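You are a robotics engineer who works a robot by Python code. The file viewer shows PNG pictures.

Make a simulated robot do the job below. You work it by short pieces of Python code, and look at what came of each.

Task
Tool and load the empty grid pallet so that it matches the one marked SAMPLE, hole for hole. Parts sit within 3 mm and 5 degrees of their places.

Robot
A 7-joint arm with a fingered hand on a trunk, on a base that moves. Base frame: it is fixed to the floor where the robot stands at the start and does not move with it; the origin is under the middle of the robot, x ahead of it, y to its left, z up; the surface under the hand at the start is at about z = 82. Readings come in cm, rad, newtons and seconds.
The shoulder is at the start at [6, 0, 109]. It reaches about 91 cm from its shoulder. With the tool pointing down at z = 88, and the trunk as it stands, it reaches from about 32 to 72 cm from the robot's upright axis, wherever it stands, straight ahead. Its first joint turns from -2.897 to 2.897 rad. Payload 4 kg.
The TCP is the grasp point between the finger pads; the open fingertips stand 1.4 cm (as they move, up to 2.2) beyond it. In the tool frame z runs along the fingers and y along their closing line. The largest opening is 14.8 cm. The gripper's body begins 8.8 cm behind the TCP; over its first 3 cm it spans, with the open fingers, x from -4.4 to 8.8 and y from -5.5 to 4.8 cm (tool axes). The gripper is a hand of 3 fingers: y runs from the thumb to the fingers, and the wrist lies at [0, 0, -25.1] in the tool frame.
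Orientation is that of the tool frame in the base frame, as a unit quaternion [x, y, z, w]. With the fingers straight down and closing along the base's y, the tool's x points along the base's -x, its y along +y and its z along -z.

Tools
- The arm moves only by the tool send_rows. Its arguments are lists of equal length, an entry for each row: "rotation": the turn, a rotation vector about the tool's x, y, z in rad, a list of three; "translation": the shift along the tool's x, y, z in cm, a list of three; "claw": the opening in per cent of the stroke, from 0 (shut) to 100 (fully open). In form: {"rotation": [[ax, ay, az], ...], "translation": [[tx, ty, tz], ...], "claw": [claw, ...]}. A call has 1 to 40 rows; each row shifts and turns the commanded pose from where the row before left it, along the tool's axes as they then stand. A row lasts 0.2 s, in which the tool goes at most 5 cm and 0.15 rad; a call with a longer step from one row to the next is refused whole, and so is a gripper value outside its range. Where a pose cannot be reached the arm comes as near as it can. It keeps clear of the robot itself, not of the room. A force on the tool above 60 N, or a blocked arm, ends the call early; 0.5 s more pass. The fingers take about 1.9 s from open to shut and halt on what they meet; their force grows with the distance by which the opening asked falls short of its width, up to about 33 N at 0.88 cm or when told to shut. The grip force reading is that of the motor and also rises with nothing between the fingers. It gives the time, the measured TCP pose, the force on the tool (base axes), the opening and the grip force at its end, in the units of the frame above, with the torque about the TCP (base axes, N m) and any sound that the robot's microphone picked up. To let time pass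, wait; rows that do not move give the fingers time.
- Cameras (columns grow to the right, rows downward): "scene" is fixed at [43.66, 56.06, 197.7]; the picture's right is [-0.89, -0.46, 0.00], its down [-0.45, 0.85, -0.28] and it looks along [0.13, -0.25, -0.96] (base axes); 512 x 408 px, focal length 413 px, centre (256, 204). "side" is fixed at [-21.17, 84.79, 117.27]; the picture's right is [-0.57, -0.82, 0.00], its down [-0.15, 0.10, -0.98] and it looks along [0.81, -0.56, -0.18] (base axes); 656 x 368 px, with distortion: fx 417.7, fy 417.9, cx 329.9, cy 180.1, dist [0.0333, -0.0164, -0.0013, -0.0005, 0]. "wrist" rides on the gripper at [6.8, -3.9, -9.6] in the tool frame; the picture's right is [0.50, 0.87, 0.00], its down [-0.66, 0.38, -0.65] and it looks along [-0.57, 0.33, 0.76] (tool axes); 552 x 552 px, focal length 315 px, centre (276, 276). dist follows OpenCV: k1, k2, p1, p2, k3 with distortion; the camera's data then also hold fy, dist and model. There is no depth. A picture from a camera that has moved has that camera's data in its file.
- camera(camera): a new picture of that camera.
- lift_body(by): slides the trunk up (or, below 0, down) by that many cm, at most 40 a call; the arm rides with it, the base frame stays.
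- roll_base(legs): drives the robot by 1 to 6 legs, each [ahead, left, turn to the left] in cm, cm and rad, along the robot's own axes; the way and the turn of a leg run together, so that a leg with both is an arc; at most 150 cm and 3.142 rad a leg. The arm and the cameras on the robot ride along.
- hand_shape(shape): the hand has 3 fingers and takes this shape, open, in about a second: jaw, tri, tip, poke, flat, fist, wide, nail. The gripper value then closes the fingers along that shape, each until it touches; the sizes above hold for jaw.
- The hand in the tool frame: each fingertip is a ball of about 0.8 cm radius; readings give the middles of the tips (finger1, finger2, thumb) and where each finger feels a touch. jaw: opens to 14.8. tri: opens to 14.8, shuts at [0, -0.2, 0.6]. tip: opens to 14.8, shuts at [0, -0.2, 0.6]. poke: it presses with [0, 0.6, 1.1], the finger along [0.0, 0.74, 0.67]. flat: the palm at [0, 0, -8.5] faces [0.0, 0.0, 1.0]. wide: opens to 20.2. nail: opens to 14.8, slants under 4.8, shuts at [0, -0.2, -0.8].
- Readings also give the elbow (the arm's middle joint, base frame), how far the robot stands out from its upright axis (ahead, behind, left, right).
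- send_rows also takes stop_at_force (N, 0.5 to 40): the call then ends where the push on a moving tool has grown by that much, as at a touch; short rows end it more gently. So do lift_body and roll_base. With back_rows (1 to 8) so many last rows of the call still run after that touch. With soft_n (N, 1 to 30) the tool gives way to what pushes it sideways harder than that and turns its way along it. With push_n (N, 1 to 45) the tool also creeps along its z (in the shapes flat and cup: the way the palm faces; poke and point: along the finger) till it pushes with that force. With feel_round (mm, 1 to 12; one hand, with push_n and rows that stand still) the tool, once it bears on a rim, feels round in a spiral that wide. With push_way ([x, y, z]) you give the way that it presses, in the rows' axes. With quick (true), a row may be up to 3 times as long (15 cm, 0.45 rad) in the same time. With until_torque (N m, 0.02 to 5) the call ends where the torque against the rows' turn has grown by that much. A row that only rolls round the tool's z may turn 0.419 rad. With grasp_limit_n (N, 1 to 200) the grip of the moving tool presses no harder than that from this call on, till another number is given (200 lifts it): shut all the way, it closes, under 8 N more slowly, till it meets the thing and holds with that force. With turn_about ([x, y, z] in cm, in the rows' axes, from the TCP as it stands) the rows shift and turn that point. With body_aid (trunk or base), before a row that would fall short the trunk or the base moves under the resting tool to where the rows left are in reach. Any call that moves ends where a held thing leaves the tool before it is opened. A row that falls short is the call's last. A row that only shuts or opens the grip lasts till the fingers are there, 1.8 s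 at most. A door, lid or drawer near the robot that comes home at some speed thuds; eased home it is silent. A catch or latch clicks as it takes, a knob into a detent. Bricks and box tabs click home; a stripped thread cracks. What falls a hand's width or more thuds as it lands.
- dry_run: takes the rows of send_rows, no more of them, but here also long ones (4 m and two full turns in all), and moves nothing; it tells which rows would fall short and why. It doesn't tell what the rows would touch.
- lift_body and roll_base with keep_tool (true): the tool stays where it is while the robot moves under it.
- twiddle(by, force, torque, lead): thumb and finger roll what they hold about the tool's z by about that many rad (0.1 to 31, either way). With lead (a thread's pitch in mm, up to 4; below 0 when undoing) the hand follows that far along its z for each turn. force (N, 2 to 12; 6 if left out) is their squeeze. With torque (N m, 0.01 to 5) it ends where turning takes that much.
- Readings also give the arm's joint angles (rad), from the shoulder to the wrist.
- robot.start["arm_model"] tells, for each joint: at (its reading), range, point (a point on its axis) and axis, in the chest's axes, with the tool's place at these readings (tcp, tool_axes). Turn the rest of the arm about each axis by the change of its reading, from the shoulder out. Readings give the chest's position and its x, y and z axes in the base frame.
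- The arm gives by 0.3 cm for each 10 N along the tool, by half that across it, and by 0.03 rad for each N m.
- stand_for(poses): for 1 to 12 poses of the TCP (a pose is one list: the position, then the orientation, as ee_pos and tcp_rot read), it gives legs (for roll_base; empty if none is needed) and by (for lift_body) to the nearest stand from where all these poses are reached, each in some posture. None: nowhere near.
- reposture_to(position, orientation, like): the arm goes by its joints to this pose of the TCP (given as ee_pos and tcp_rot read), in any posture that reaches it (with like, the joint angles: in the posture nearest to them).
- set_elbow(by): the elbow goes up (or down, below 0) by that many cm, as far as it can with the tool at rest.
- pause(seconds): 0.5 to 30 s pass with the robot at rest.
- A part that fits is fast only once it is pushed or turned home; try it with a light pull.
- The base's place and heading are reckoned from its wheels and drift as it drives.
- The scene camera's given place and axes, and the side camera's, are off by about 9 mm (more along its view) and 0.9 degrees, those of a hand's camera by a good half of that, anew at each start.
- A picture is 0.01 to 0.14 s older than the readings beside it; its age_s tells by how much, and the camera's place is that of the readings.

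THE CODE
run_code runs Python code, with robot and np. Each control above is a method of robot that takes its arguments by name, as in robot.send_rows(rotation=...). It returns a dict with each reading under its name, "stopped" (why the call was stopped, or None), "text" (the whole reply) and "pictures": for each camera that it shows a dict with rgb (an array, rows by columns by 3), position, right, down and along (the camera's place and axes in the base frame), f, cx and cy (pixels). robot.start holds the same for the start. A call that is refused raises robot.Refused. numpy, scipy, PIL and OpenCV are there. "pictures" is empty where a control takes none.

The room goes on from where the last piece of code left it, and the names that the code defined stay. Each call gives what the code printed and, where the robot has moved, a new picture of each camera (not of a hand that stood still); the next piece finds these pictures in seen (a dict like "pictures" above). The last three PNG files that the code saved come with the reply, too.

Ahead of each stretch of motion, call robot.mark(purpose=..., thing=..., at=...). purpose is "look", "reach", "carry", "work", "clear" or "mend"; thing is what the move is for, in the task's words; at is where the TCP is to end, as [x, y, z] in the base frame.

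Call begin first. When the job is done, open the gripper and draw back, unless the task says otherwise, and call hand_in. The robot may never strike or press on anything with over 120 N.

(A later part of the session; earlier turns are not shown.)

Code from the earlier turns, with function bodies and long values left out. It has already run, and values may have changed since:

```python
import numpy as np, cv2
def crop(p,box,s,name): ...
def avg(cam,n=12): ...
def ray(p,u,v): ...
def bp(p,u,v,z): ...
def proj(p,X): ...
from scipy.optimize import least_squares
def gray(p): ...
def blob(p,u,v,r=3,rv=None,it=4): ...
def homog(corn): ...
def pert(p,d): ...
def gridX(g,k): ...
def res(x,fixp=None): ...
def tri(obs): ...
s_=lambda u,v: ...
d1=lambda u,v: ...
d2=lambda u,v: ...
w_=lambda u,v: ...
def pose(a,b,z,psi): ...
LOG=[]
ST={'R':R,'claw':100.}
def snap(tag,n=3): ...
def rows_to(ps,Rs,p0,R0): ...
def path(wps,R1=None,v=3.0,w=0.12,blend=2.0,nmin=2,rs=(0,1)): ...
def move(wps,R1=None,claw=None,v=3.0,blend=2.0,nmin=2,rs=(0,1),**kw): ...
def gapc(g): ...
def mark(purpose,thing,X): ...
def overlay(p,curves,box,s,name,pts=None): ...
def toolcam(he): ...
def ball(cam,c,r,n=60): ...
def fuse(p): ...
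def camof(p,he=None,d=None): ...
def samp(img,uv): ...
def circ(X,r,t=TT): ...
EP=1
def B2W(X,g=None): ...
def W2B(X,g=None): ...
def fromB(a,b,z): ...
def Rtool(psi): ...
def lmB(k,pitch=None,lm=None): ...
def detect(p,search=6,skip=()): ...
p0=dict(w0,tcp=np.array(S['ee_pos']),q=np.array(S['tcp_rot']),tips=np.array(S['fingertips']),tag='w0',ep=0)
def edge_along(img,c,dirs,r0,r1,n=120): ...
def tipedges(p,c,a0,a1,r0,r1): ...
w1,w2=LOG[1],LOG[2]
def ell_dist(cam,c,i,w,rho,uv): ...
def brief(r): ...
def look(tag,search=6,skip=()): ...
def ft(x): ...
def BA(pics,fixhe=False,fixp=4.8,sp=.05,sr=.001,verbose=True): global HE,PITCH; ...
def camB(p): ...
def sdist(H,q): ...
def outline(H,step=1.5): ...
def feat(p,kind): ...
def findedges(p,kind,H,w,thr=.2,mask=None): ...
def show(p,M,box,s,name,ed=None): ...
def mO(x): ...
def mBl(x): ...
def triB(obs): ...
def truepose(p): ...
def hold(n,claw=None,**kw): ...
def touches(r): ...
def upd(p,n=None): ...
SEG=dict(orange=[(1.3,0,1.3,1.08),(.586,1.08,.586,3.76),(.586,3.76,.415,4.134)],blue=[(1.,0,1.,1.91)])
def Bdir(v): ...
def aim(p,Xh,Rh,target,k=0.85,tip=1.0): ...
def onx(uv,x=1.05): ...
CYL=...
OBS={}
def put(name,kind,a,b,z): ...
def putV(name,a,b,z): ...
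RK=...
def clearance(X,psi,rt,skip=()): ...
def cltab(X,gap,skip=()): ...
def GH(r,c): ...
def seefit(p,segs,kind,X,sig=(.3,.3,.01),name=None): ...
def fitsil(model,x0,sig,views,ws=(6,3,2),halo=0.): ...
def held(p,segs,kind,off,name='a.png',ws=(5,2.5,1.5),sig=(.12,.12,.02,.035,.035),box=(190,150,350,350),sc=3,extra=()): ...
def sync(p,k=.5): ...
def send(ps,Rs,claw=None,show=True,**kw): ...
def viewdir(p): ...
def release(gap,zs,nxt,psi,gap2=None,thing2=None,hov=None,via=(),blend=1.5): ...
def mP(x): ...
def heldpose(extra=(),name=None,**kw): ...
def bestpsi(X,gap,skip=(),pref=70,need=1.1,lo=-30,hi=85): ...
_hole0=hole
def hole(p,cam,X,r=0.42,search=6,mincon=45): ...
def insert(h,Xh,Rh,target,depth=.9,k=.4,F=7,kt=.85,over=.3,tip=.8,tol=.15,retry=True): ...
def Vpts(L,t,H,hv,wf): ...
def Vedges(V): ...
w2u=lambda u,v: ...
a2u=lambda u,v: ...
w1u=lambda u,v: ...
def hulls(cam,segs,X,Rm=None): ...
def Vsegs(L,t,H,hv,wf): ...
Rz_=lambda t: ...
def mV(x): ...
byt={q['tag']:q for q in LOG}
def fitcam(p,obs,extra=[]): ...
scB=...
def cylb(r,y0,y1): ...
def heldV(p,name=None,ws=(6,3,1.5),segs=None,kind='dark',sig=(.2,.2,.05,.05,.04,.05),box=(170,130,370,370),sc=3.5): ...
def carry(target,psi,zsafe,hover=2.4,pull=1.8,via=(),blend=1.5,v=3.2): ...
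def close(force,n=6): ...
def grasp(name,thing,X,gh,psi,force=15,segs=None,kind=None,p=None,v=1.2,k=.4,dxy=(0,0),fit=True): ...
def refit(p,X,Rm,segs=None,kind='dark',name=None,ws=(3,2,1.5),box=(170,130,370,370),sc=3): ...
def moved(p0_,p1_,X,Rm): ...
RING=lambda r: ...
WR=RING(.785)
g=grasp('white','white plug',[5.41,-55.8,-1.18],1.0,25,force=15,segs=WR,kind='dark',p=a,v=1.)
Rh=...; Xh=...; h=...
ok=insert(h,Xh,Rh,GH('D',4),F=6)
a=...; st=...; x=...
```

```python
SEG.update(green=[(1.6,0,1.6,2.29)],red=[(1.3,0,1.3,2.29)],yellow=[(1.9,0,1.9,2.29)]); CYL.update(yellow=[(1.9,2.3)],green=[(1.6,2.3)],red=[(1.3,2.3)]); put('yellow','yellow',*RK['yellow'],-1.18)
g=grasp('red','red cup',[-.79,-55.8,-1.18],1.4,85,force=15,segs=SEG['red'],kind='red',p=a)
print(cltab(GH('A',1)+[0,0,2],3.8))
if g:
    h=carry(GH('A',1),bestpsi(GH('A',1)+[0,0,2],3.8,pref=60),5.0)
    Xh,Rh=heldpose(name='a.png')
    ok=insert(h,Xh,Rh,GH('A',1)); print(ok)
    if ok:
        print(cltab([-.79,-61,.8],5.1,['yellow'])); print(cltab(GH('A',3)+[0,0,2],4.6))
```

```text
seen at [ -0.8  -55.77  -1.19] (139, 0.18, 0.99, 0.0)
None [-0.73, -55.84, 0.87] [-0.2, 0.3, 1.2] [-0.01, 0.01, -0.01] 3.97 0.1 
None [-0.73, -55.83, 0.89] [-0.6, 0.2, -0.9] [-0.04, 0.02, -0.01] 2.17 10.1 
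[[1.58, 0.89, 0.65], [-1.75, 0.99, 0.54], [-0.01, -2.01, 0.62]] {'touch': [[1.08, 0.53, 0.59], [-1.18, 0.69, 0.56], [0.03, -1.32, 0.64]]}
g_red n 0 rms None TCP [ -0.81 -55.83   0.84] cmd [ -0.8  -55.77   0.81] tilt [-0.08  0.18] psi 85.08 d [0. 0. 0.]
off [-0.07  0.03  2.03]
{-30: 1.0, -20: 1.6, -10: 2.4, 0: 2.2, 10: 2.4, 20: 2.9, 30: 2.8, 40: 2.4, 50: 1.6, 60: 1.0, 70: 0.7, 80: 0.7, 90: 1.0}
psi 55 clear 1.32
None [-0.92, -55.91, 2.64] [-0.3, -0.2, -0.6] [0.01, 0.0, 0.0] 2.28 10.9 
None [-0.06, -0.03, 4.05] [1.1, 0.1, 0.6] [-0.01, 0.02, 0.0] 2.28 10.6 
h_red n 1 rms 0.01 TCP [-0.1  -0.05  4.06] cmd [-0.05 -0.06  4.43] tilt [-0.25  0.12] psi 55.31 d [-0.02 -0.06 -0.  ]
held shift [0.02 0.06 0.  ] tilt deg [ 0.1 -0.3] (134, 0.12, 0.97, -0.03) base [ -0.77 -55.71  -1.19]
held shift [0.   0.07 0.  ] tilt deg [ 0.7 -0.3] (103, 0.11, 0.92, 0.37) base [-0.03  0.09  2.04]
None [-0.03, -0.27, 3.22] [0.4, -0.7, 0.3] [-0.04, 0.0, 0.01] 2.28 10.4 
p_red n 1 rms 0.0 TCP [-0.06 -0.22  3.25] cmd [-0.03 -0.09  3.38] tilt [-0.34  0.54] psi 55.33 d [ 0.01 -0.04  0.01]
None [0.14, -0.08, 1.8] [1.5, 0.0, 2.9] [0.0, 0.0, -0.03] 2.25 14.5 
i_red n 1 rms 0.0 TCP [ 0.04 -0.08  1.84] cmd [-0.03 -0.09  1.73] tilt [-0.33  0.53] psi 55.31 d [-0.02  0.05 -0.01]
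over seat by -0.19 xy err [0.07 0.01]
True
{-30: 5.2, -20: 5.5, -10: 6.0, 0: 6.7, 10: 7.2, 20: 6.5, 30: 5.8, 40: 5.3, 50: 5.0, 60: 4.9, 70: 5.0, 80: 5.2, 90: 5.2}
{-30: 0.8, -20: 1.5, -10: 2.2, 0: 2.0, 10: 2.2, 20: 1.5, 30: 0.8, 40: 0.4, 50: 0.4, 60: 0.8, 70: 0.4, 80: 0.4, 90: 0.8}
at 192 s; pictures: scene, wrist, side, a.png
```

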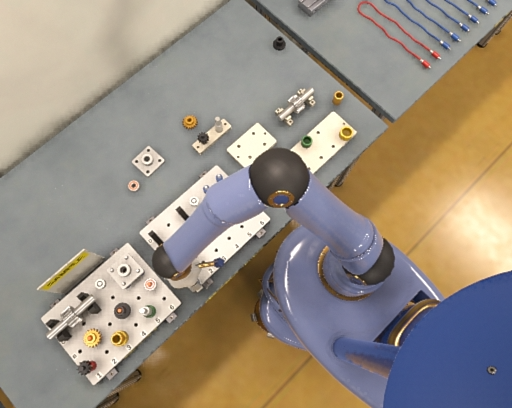

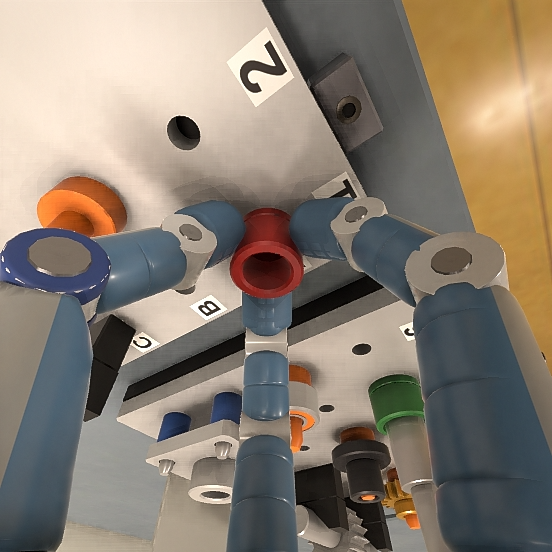

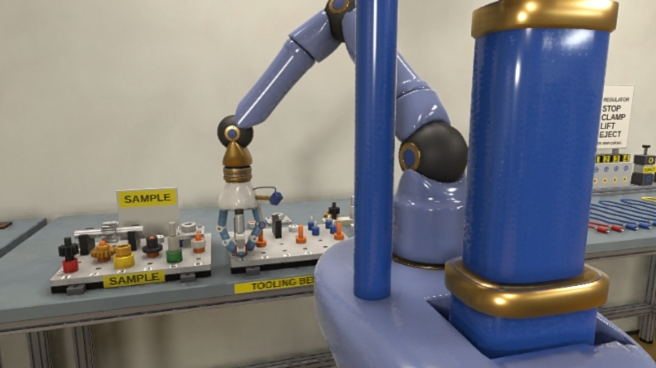

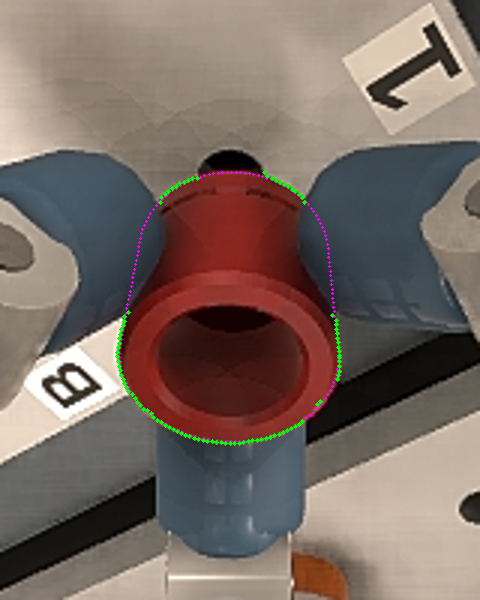

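```python
release(3.7,6.6,(-.79,-61,4.6),20,gap2=5.2,thing2='yellow cup')
g=grasp('yellow','yellow cup',[-.79,-61,-1.18],1.4,20,force=15,segs=SEG['yellow'],kind='yellow')
if g:
    h=carry(GH('A',3),15,5.4)
    Xh,Rh=heldpose(name='a.png')
    ok=insert(h,Xh,Rh,GH('A',3)); print(ok)
    if ok:
        put('yellow','yellow',*GH('A',3)); print(cltab(GH('A',5)+[0,0,2],4.2))
```

```text
None [0.13, -0.07, 1.68] [-0.2, 0.9, -0.3] [0.01, 0.0, -0.01] 3.78 0.0 
None [-1.01, -61.02, 4.53] [-0.3, 0.0, -0.5] [-0.04, 0.01, -0.01] 5.36 0.0 
a_yellow n 0 rms None TCP [ -1.   -61.01   4.57] cmd [ -0.79 -61.     4.6 ] tilt [-0.2   0.16] psi 20.14 d [0. 0. 0.]
seen at [ -0.84 -61.    -1.2 ] (189, 0.21, 0.97, 0.0)
None [-0.9, -61.0, 0.79] [-0.3, 0.2, 0.1] [0.01, 0.0, -0.01] 5.36 0.1 
None [-0.9, -61.03, 0.8] [0.4, -0.5, -0.8] [0.01, 0.06, -0.01] 3.61 15.1 
[[1.97, 1.2, 0.46], [-2.06, 1.19, 0.54], [-0.03, -2.4, 0.48]] {'touch': [[1.6, 0.91, 0.43], [-1.67, 0.86, 0.54], [-0.02, -1.91, 0.54]]}
g_yellow n 0 rms None TCP [ -0.9  -60.98   0.86] cmd [ -0.84 -61.     0.8 ] tilt [-0.15  0.22] psi 20.13 d [0. 0. 0.]
off [-0.07 -0.01  2.06]
None [-0.7, -60.99, 2.71] [-0.3, -0.4, -0.1] [0.01, -0.01, -0.04] 3.61 15.2 
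None [0.27, -9.57, 4.4] [-0.9, 0.0, 0.7] [0.0, 0.01, -0.03] 3.59 15.3 
h_yellow n 5 rms 0.08 TCP [ 0.14 -9.6   4.41] cmd [-0.06 -9.58  4.46] tilt [-0.22 -0.05] psi 14.64 d [-0.05 -0.02  0.01]
held shift [-0.04 -0.   -0.  ] tilt deg [ 1.1 -0.8] (186, 0.14, 0.92, -0.33) base [ -0.87 -60.97  -1.21]
held shift [-0.03  0.03 -0.  ] tilt deg [ 0.3 -0.4] (178, 0.11, 0.94, -0.32) base [ 0.18 -9.6   2.35]
None [0.02, -9.68, 3.55] [0.4, 0.0, 0.0] [-0.01, 0.0, 0.0] 3.59 15.3 
p_yellow n 4 rms 0.12 TCP [ 0.02 -9.66  3.48] cmd [-0.06 -9.6   3.41] tilt [-0.19 -0.07] psi 14.64 d [ 0.07 -0.03 -0.04]
None [0.08, -9.63, 2.14] [-0.6, 0.4, 3.8] [0.01, 0.0, 0.01] 3.62 15.5 
i_yellow n 3 rms 0.12 TCP [-0.03 -9.67  2.04] cmd [-0.06 -9.6   1.76] tilt [-0.1  -0.08] psi 14.75 d [-0.11 -0.03 -0.06]
over seat by -0.02 xy err [ 0.02 -0.07]
True
{-30: 0.9, -20: 1.6, -10: 2.3, 0: 2.8, 10: 2.3, 20: 1.6, 30: 0.9, 40: 0.5, 50: 0.5, 60: 0.9, 70: 0.5, 80: 0.5, 90: 0.9}
at 212 s; pictures: scene, wrist, side, a.png
```

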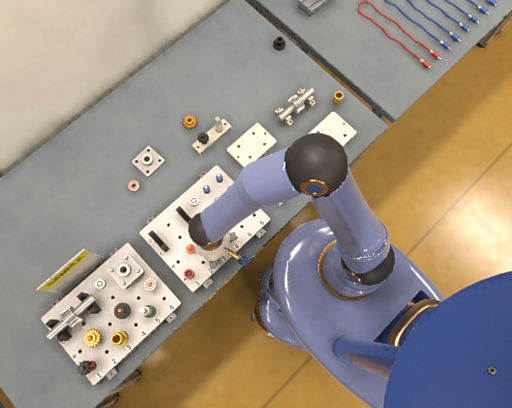

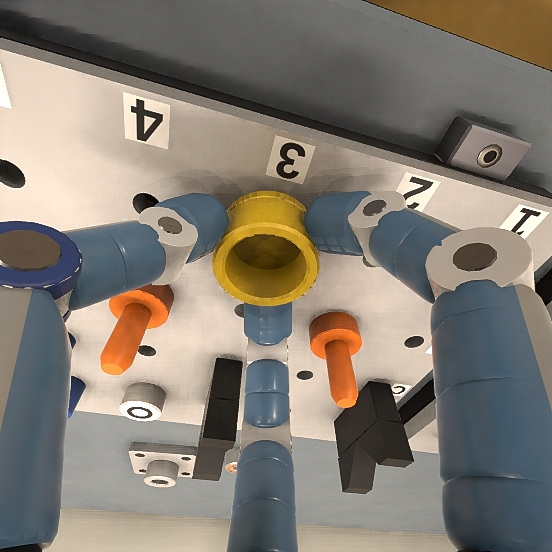

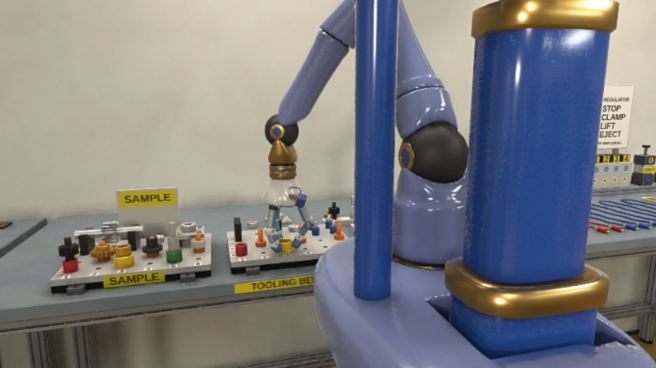

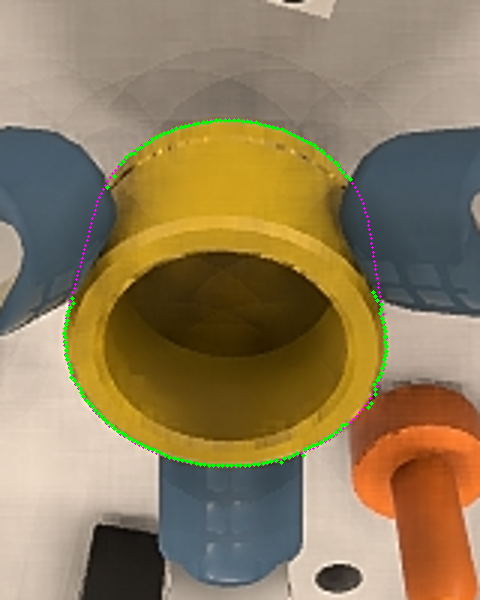

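```python
release(4.8,7.0,(5.41,-50.59,4.6),20,gap2=4.6,thing2='green cup')
g=grasp('green','green cup',[5.41,-50.59,-1.18],1.4,20,force=15,segs=SEG['green'],kind='green')
if g:
    h=carry(GH('A',5),18,5.6)
    Xh,Rh=heldpose(name=None)
    ok=insert(h,Xh,Rh,GH('A',5)); print(ok)
# loose parts, from the pictures so far
byt={q['tag']:q for q in LOG}
aw=byt['a_white']; av=byt['a_v2']
crop(w1,(0,30,220,250),4,'a.png'); crop(byt['g_v2'],(290,380,430,510),6,'b.png')
```

```text
None [0.08, -9.61, 2.13] [0.5, -0.2, -0.2] [-0.02, -0.01, -0.02] 4.74 0.0 
None [5.6, -50.68, 4.55] [0.2, -0.2, 0.5] [-0.02, -0.03, 0.01] 4.65 0.0 
a_green n 0 rms None TCP [  5.51 -50.61   4.55] cmd [  5.41 -50.59   4.6 ] tilt [ 0.17 -0.11] psi 19.68 d [0. 0. 0.]
seen at [  5.35 -50.56  -1.19] (156, 0.2, 0.96, 0.0)
None [5.47, -50.56, 0.95] [0.0, -0.2, -0.5] [0.0, 0.0, -0.05] 4.65 0.0 
None [5.47, -50.55, 0.96] [-0.2, -1.0, 0.1] [0.02, -0.01, -0.02] 2.86 10.6 
[[1.88, 1.11, 0.5], [-1.94, 1.04, 0.55], [-0.01, -2.13, 0.69]] {'touch': [[1.28, 0.84, 0.47], [-1.39, 0.77, 0.65], [-0.02, -1.61, 0.58]]}
g_green n 0 rms None TCP [  5.4  -50.52   0.95] cmd [  5.35 -50.56   0.81] tilt [-0.03  0.02] psi 19.84 d [0. 0. 0.]
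off [ 0.04 -0.05  2.14]
None [5.34, -50.51, 2.6] [0.0, 0.2, 0.0] [0.0, -0.01, 0.03] 2.8 10.4 
None [0.2, -19.33, 4.4] [1.0, 0.4, -0.3] [0.02, 0.02, 0.01] 2.83 10.6 
h_green n 4 rms 0.07 TCP [  0.11 -19.33   4.43] cmd [  0.05 -19.16   4.54] tilt [-0.19  0.19] psi 17.81 d [-0.04 -0.02 -0.02]
held shift [0.13 0.07 0.  ] tilt deg [-0.7 -0.2] (157, 0.12, 0.97, -0.0) base [  5.48 -50.52  -1.19]
held shift [0.13 0.03 0.01] tilt deg [1.1 0.1] (148, 0.12, 0.96, 0.19) base [  0.18 -19.31   2.29]
None [0.17, -19.03, 3.56] [-0.8, -0.4, -0.5] [0.01, 0.0, 0.05] 2.82 10.9 
p_green n 4 rms 0.14 TCP [  0.04 -19.12   3.53] cmd [  0.01 -19.16   3.48] tilt [-0.91 -0.  ] psi 17.84 d [-0.01 -0.05 -0.06]
None [0.06, -19.13, 2.03] [0.5, 0.7, 2.8] [-0.01, -0.01, 0.03] 2.83 15.1 
i_green n 2 rms 0.03 TCP [  0.   -19.17   2.01] cmd [  0.01 -19.16   1.83] tilt [-0.89 -0.01] psi 17.79 d [-0.05 -0.03 -0.07]
over seat by -0.12 xy err [-0.   -0.01]
True
at 230 s; pictures: scene, wrist, side, a.png, b.png
```

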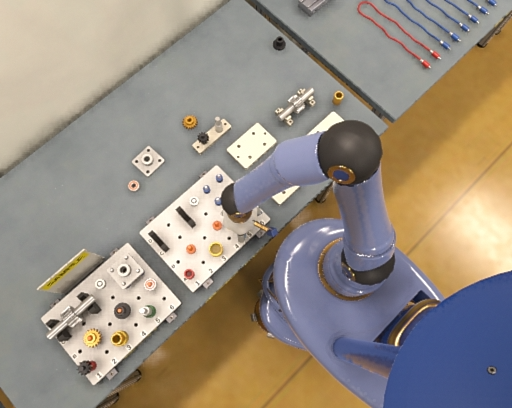

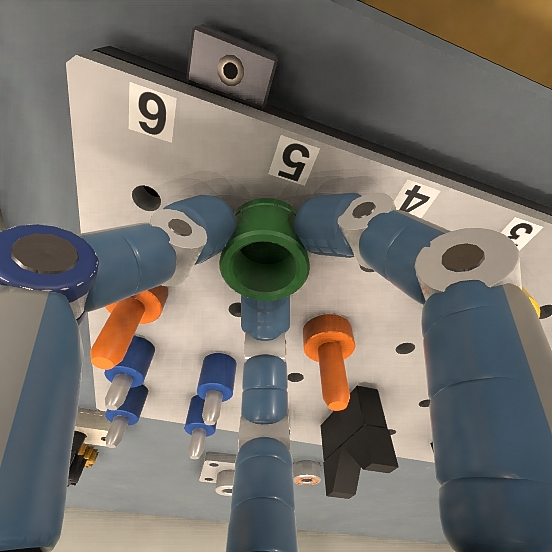

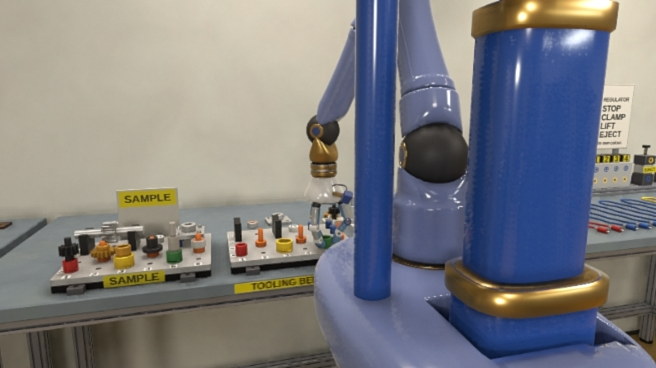

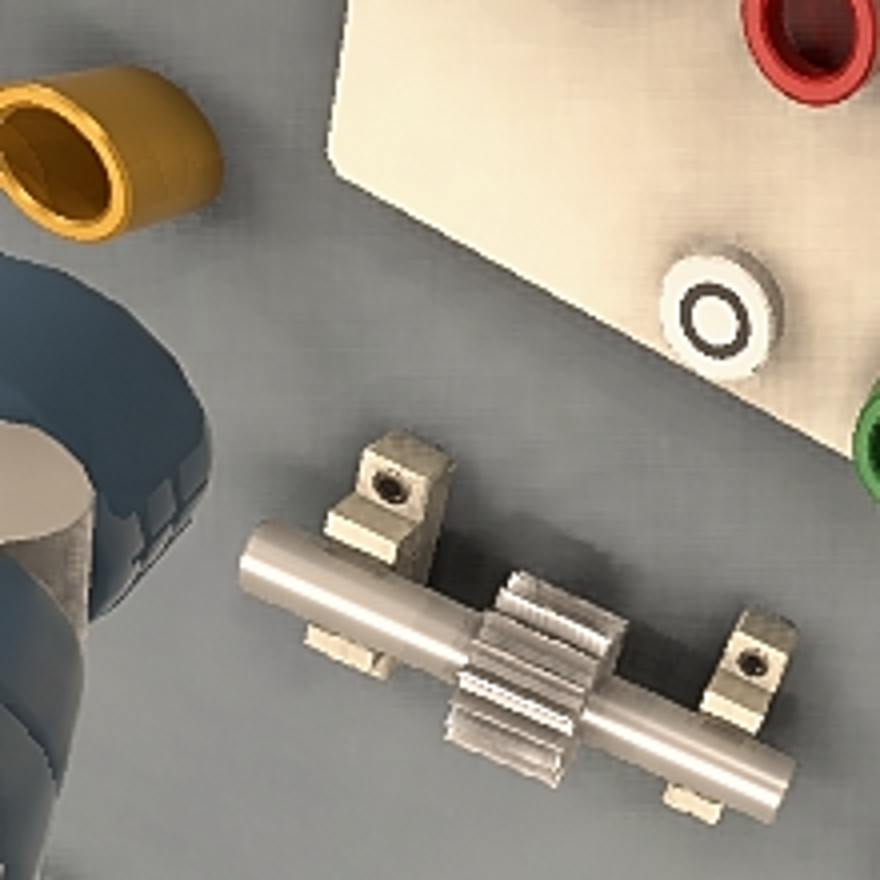

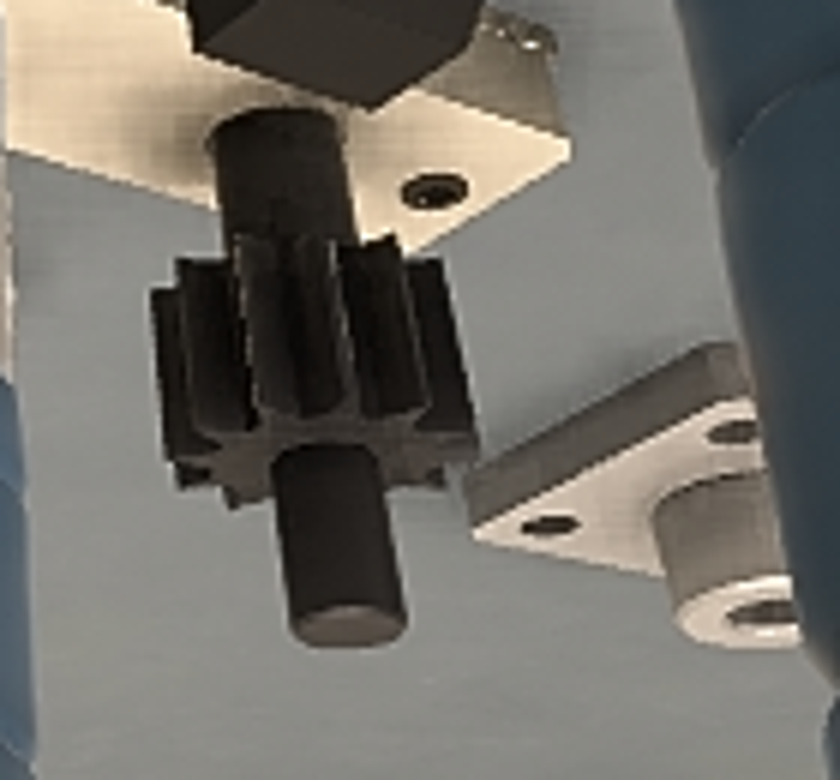

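```python
def disc3d(X,r,search=5,pics=None,mincon=35):
    X=np.array(X,float)
    for it,s in enumerate((search,2)):
        O=[]
        for q in (pics or LOG):
            if q['ep']!=EP: continue
            if np.linalg.norm(B2W(X)-camof(q)['position'])>42: continue
            h=_hole0(q,camof(q),B2W(X),r,s,mincon)
            if h is not None: O.append((camB(q),h[0],h[1]))
        if len(O)<2: return None
        rr=least_squares(lambda x:np.concatenate([proj(c,x)[0]-u for c,u,_ in O]+[(x-X)*.3]),X,loss='soft_l1',f_scale=.4); X=rr.x
    return X.round(2),len(O),round(float(np.median([o[2] for o in O])),2),round(float(np.median(np.abs(rr.fun))),2)
print('bearing',disc3d([30.6,-5.2,-1.4],.6))
print('boss',disc3d([33.9,-13.1,-.4],.75))
for uv in [(543,777),(629,803),(486,829)]:
    X=bp(camB(w1),210+uv[0]/4,170+uv[1]/4,-2.05); print('plate hole',disc3d(X,.48,3))
print('far hole',bp(scB,110+120/4.5,20+636/4.5,-2.05).round(2),[bp(scB,110+u/4.5,20+v/4.5,-2.05).round(2) for u,v in[(172,586),(223,632),(170,683)]])
print('gear',disc3d(bp(camB(w2),110+403/4.5,160+989/4.5,-.6),.6,3))
print('gear scene',triB([(w2,(110+403/4.5,160+989/4.5))]+[]) if 0 else tri([(camB(w2),(110+403/4.5,160+989/4.5)),(scB,(110+358/4.5,20+450/4.5))]))
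print('pinion top',triB([(w2,(110+553/4.5,160+1016/4.5)),(w1,(210+368/4,170+740/4)),(byt['g_v2'],(290+350/6,380+626/6))]))
print('step top',triB([(w2,(110+288/4.5,160+1010/4.5)),(w1,(210+222/4,170+727/4)),(aw,(377,517))]))
# sample and loose parts side by side
ims=[crop(byt['i_red'],(120,380,450,552),3.6,'a.png'),crop(byt['h_b2'],(290,430,420,552),4.5,'b.png')]
```

```text
bearing (array([30.59, -5.15, -1.23]), 8, 0.56, 0.1)
boss (array([ 33.89, -13.01,  -0.29]), 6, 0.85, 0.14)
plate hole (array([ 31.65, -15.64,  -1.9 ]), 15, 0.5, 0.07)
plate hole (array([ 31.35, -10.86,  -1.9 ]), 9, 0.52, 0.07)
plate hole (array([ 36.38, -15.34,  -1.87]), 12, 0.51, 0.09)
far hole [ 36.15 -10.65  -2.05] [array([ 36.55, -15.39,  -2.05]), array([ 31.73, -15.71,  -2.05]), array([ 31.37, -10.91,  -2.05])]
gear None
gear scene (array([ 34.86427774, -30.49687258,  -0.61105547]), [0.15, 0.06])
pinion top (array([ 26.53930434, -29.06855735,   3.98077537]), [0.11, 0.16, 0.29])
step top (array([ 26.74130905, -35.02356712,   5.47858474]), [0.22, 0.38, 0.57])
at 230 s; pictures: a.png, b.png
```

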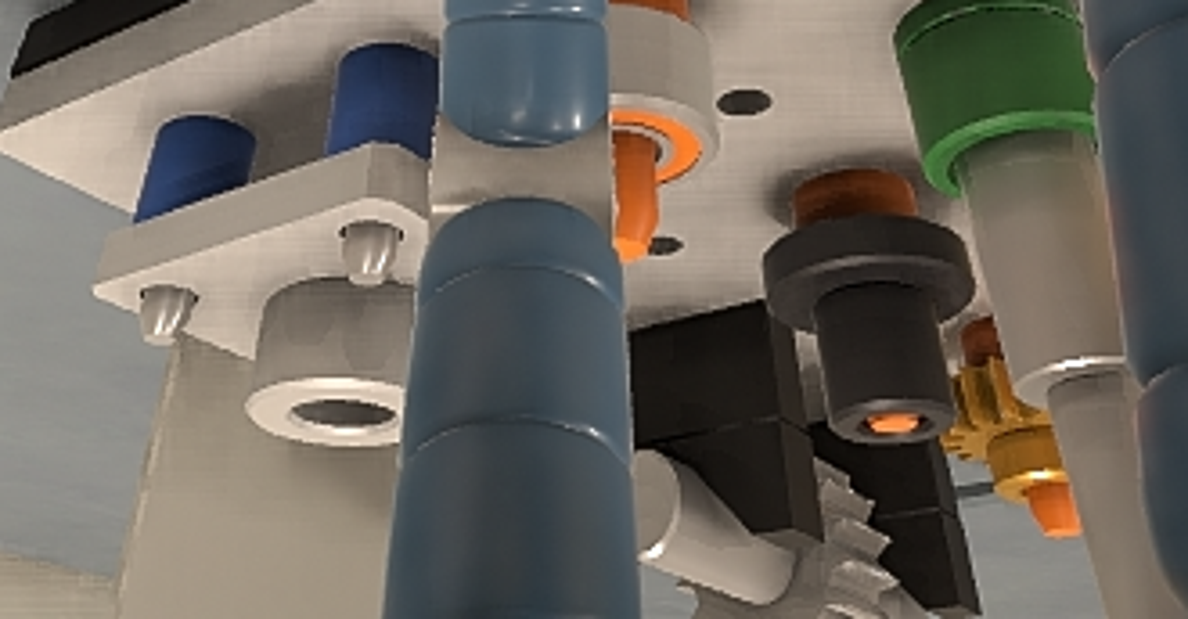

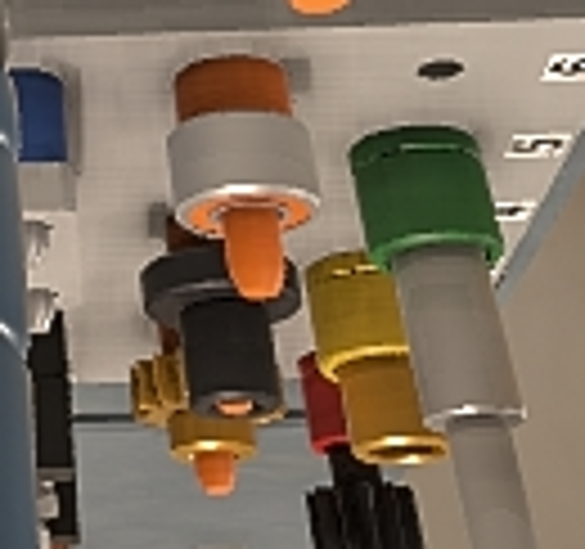

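```python
m=lambda x:[([(x[3],0,x[3],x[4])],np.array(x[:3]),None,'yellow')]
xbu,st,ed=fitsil(m,[9.1,-68.4,-2.8,1.4,3.9],[.3]*5,[(q,[0]) for q in(p0,w1,aw)],halo=.2); print('bush',xbu.round(2),st)
m=lambda x:[([(x[3],0,x[3],x[4])],np.array(x[:3]),None,'any')]
vs=[byt[t] for t in('h_b1','h_white','i_v1','i_b4','a2')]
xbe,st,ed=fitsil(m,[30.6,-5.15,-2.75,1.6,1.5],[.2]*5,[(q,[0]) for q in vs],(2.5,1.5),halo=.2); print('bearing',xbe.round(2),st)
c=proj(camB(vs[0]),xbe[:3]+[0,0,.7])[0].astype(int); show(vs[0],m(xbe),(c[0]-35,c[1]-35,c[0]+35,c[1]+35),7,'a.png',ed[0])
put('green','green',*GH('A',5))
OBS['plate']=[(33.88+i,-13.1+j,1.2,-1.9) for i in(-2.4,0,2.4) for j in(-2.4,0,2.4)]+[(33.88,-13.1,1.6,-.3)]
print(cltab([30.6,-5.15,-1.2],4.6)); print(cltab(GH('B',6)+[0,0,2.7],4.2,['o1']))
def dry(wps,R1):
    ps,Rs=path(wps,R1,v=4); rot,tr=rows_to(ps,Rs,ST['cp'],ST['cR']); print(robot.dry_run(rotation=rot,translation=tr,claw=[ST['claw']]*len(ps))['text'])
dry([fromB(0,-19.2,7.5),fromB(30.6,-5.15,7.5),fromB(30.6,-5.15,-1.3),fromB(33.9,-13.1,-1),fromB(33.9,-13.1,8),fromB(34.9,-30.5,8),fromB(34.9,-30.5,-1)],Rtool(60))
```

```text
bush [  9.09 -68.29  -2.54   1.37   3.53] (209, 0.24, 0.93, -0.05)
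bearing [30.63 -5.14 -2.77  1.58  1.4 ] (298, 0.23, 0.85, 0.04)
{-30: 1.7, -20: 2.2, -10: 2.0, 0: 1.5, 10: 0.9, 20: 0.5, 30: 0.2, 40: 0.1, 50: 0.3, 60: 0.6, 70: 1.0, 80: 1.2, 90: 1.7}
{-30: 0.7, -20: 0.3, -10: -0.2, 0: -0.4, 10: -0.2, 20: 0.3, 30: 0.7, 40: 1.2, 50: 1.3, 60: 1.6, 70: 1.7, 80: 1.2, 90: 0.7}
every row is in reach
fingertips at the last pose, as now bent (base frame): [[84.1, 12.4, 83.4], [87.7, 13.1, 83.4], [86.4, 9.7, 83.3]]
at 230 s; pictures: scene, wrist, side, a.png
```

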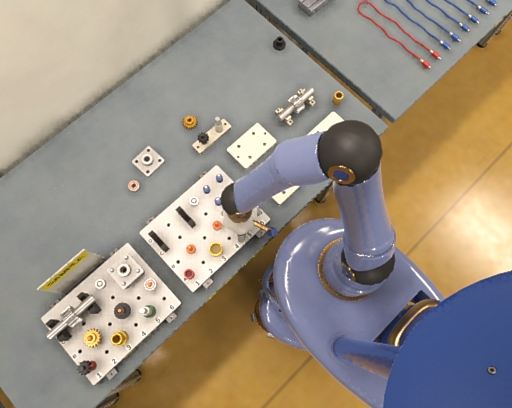

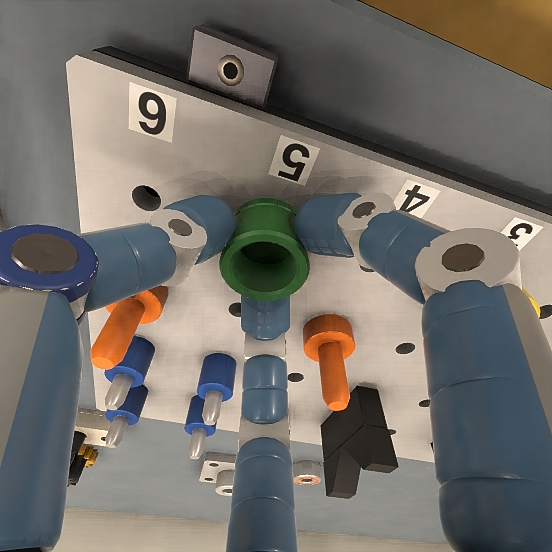

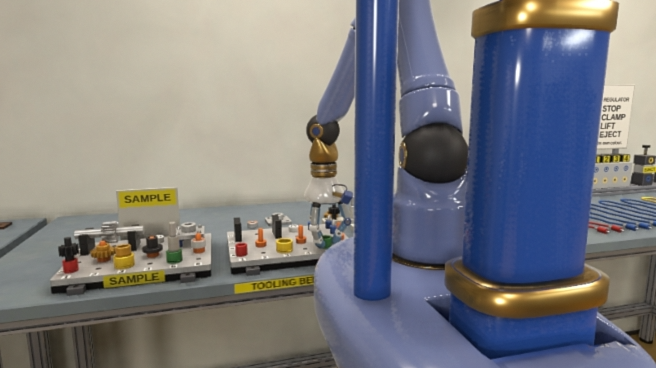

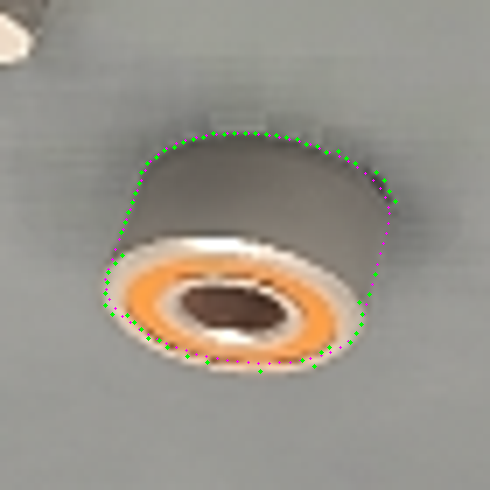

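```python
ZT=-2.68
release(4.3,7.4,(30.6,-5.15,2.6),80,gap2=4.6,thing2='bearing')
a=upd(look('a_bearing'))
m=lambda x:[([(x[2],1.45,x[2],1.455)],np.array([x[0],x[1],ZT]),None,'orange')]
x,st,ed=fitsil(m,[30.6,-5.15,1.3],[.3,.3,.1],[(a,[0])],(5,2.5,1.5)); print(x.round(2),st); show(a,m(x),(200,150,340,290),4,'a.png',ed[0]); RB=x[2]
```

```text
None [-0.06, -19.18, 1.79] [0.0, 0.1, -0.3] [0.0, 0.0, 0.0] 4.28 0.0 
None [30.78, -5.03, 2.77] [-0.6, -0.9, 0.5] [-0.02, 0.01, 0.02] 4.46 0.0 
a_bearing n 0 rms None TCP [30.66 -5.05  2.78] cmd [30.6  -5.15  2.6 ] tilt [-0.19 -0.07] psi 80.07 d [0. 0. 0.]
[30.65 -5.1   1.3 ] (114, 0.09, 1.0, 0.0)
at 235 s; pictures: scene, wrist, side, a.png
```

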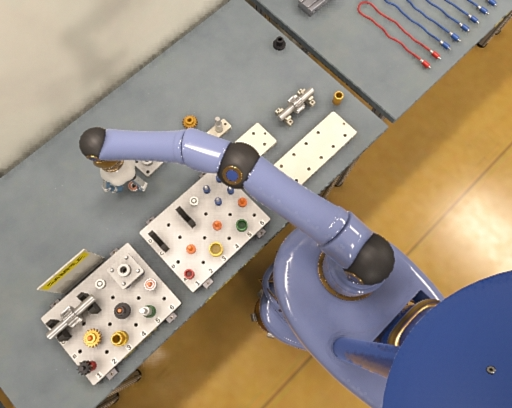

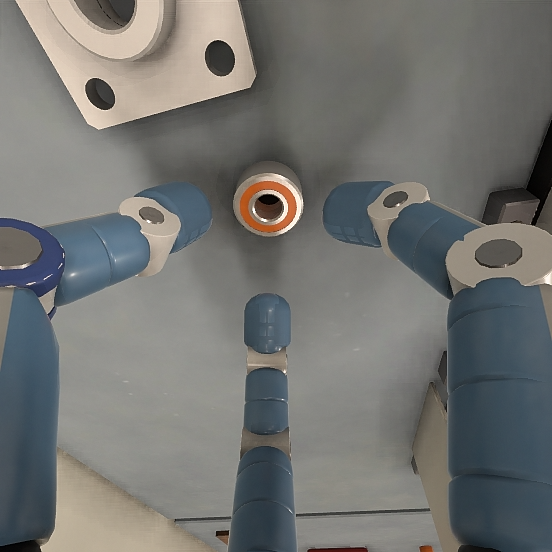

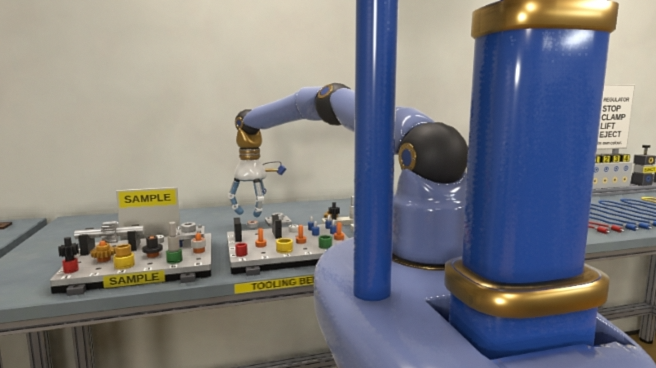

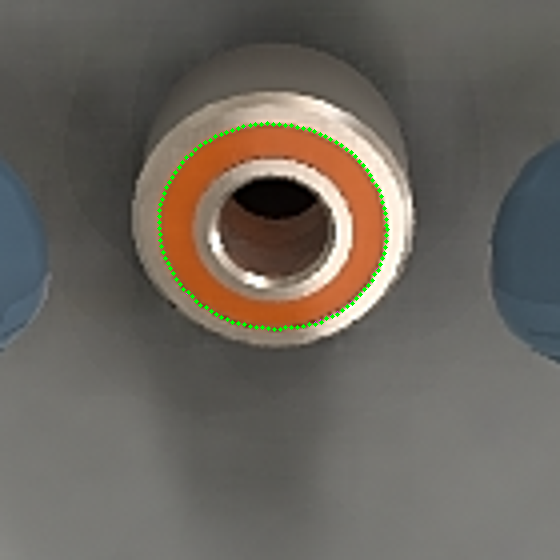

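```python
BR=[(1.3,1.45,1.3,1.455)]
g=grasp('bearing','bearing',[30.62,-5.12,ZT],.98,80,force=15,segs=BR,kind='orange',p=a,v=1.,k=.5)
if g:
    h=carry(GH('B',6)+[0,0,1.15],65,6.2,hover=4.3,pull=0)
    Xh,Rh=heldpose(name='a.png',sig=(.15,.15,.02,.025,.025),sc=4)
    xp,st=seefit(h,SEG['orange'],'orange',GH('B',6),name='b.png'); print(xp.round(2),st)
```

```text
seen at [30.65 -5.1  -2.68] (114, 0.09, 1.0, 0.0)
None [30.77, -5.02, -1.11] [0.6, 0.3, 0.0] [0.01, -0.01, 0.02] 4.46 0.1 
None [30.8, -5.03, -1.1] [0.5, -0.6, -0.5] [-0.01, 0.01, 0.0] 2.61 10.4 
[[1.76, 1.08, 0.67], [-1.83, 1.09, 0.59], [-0.02, -1.98, 0.59]] {'touch': [[1.39, 0.81, 0.6], [-1.4, 0.93, 0.59], [-0.03, -1.55, 0.66]]}
g_bearing n 0 rms None TCP [30.67 -5.04 -1.07] cmd [30.65 -5.1  -1.1 ] tilt [-0.2  -0.18] psi 80.04 d [0. 0. 0.]
off [ 0.06 -0.01  1.61]
None [4.72, -23.87, 7.22] [0.3, 0.3, -0.7] [-0.01, 0.02, -0.02] 2.6 14.7 
h_bearing n 2 rms 0.05 TCP [  4.66 -23.85   7.08] cmd [  4.84 -23.96   7.06] tilt [0.08 0.12] psi 64.82 d [ 0.    0.03 -0.04]
held shift [-0.06  0.18  0.  ] tilt deg [0.4 0.7] (134, 0.1, 0.99, 0.1) base [30.58 -4.91 -2.68]
held shift [0.05 0.2  0.  ] tilt deg [1.6 1. ] (134, 0.07, 1.0, 0.2) base [  4.65 -23.67   5.48]
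[  4.84 -23.97  -0.  ] (92, 0.12, 0.98, 0.0)
at 243 s; pictures: scene, wrist, side, a.png, b.png
```

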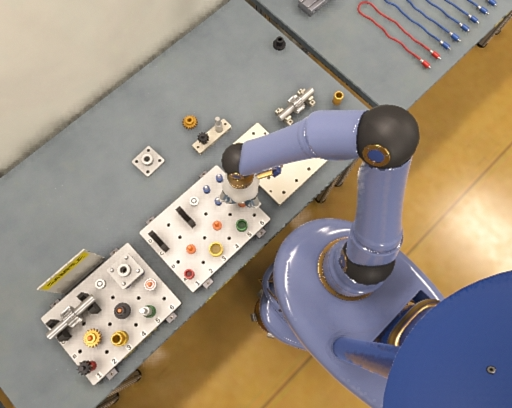

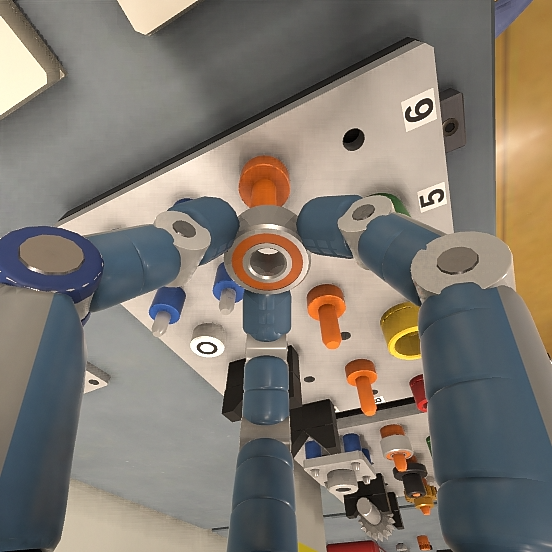

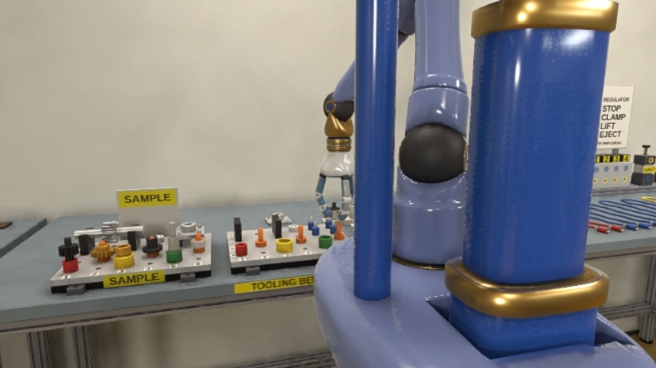

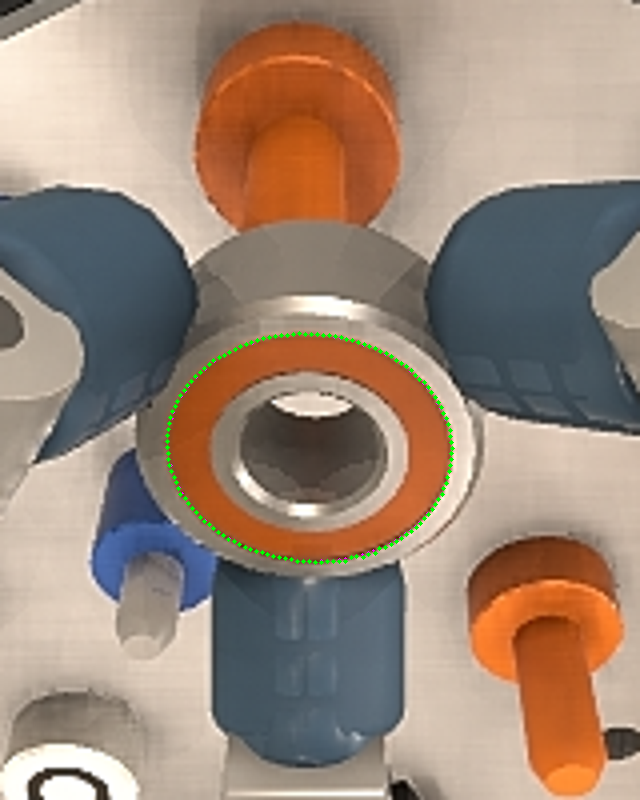

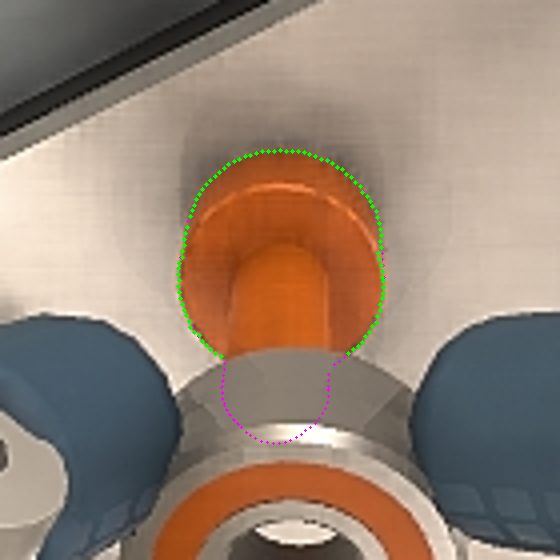

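```python
ok=insert(h,Xh,Rh,[4.83,-23.98,1.15],depth=3.0,tip=0.,F=6,kt=.7,tol=.2); print(ok)
OBS['gear']=[(34.87,-30.5,2.3,-1.3),(34.87,-30.5,1.2,-.6)]
print(cltab([34.87,-30.5,-.6],3.8,['gear']))
gw=byt['a_white']; crop(w2,(175,350,230,395),14,'a.png'); crop(byt['h_o2'],(335,430,415,505),9,'b.png')
```

```text
None [4.91, -24.07, 6.15] [0.1, -0.3, 0.1] [-0.05, 0.0, -0.03] 2.6 14.7 
p_bearing n 2 rms 0.02 TCP [  4.8  -24.03   6.23] cmd [  4.87 -24.05   6.21] tilt [-1.09 -0.07] psi 64.87 d [-0.04  0.02  0.07]
stopped in row 12: the force on the tool changed by as much  [4.83, -24.14, 2.66] [0.2, -0.7, 0.9] [-0.02, 0.02, 0.03] 2.66 14.4 
i_bearing n 3 rms 0.01 TCP [  4.84 -24.1    2.8 ] cmd [  4.87 -24.05   2.66] tilt [-1.07  0.01] psi 64.86 d [ 0.06 -0.04  0.08]
over seat by 0.05 xy err [-0.03 -0.05]
True
{-30: 1.7, -20: 2.0, -10: 2.5, 0: 3.3, 10: 2.5, 20: 1.6, 30: 0.8, 40: 0.2, 50: -0.0, 60: 0.2, 70: 0.8, 80: 1.7, 90: 1.7}
at 247 s; pictures: scene, wrist, side, a.png, b.png
```

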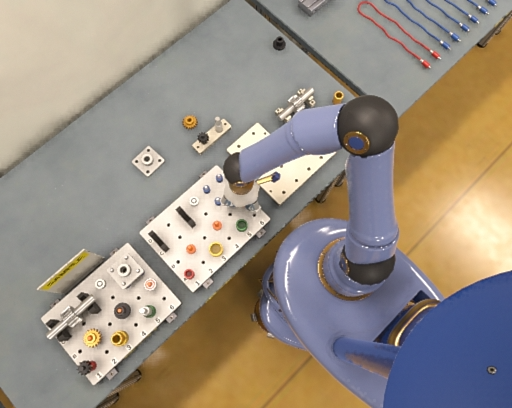

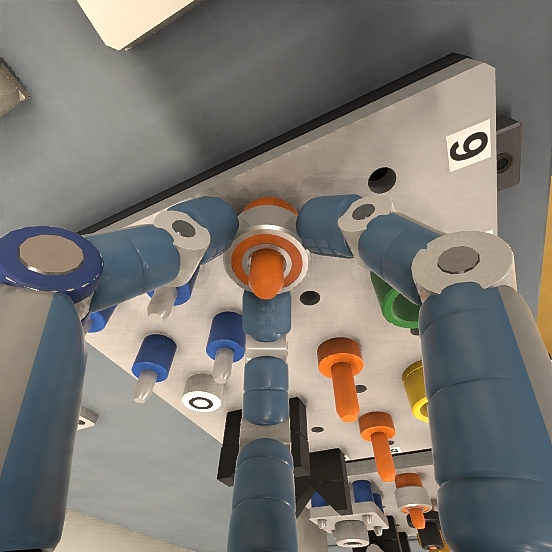

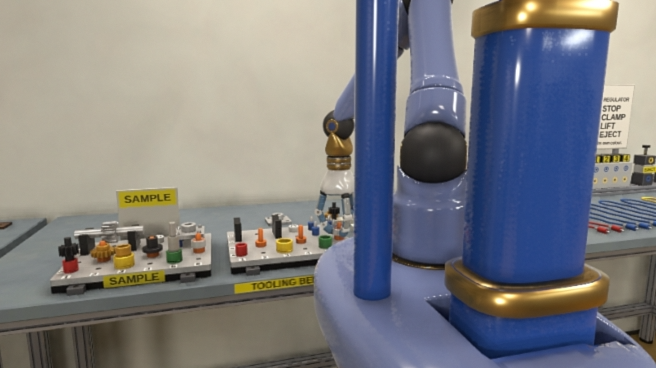

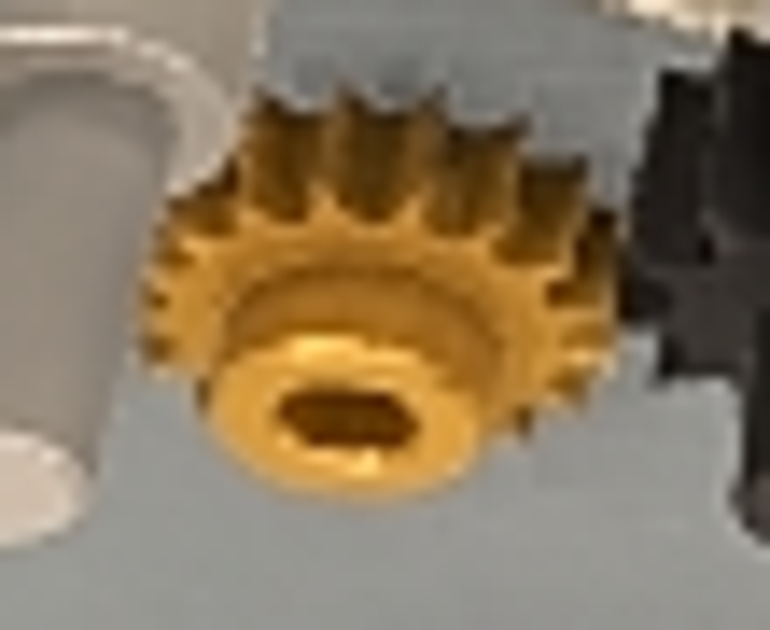

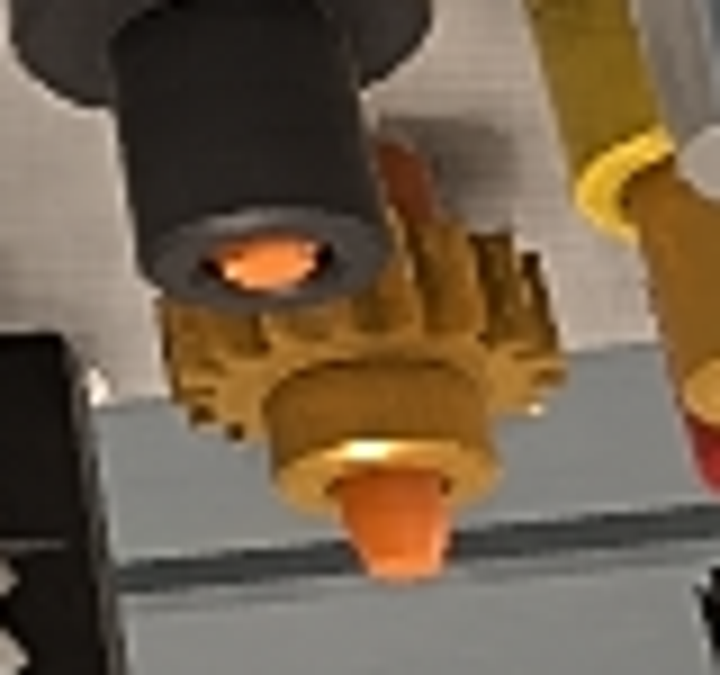

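```python
OBS['bearing']=[(4.8,-24,1.6,2.6)]
print(cltab([34.87,-30.5,-1.15],5.8,['gear'])); print(cltab(GH('B',2)+[0,0,2.7],5.4,['o2']))
release(4.2,8.2,(34.87,-30.5,3.0),5,gap2=5.9,thing2='brass gear',via=[(20,-22.5),(32.5,-24)],blend=2.5)
a=upd(look('a_gear')); crop(a,(190,130,350,290),6,'a.png')
```

```text
{-30: 1.0, -20: 1.4, -10: 2.1, 0: 3.0, 10: 2.4, 20: 1.3, 30: 0.3, 40: -0.5, 50: -0.8, 60: -0.4, 70: 0.4, 80: 1.2, 90: 1.0}
{-30: 0.3, -20: 0.1, -10: 0.1, 0: 0.3, 10: 0.6, 20: 0.6, 30: 0.4, 40: -0.1, 50: -0.2, 60: 0.2, 70: -0.2, 80: -0.1, 90: 0.3}
None [4.83, -24.13, 2.63] [0.2, -0.1, -0.2] [0.04, 0.02, -0.04] 4.27 0.1 
None [35.01, -30.49, 3.04] [0.7, 1.4, -0.5] [-0.05, -0.04, 0.02] 5.85 0.1 
a_gear n 0 rms None TCP [ 34.9  -30.47   3.1 ] cmd [ 34.87 -30.5    3.  ] tilt [-0.06 -0.1 ] psi 5.03 d [0. 0. 0.]
at 252 s; pictures: scene, wrist, side, a.png
```

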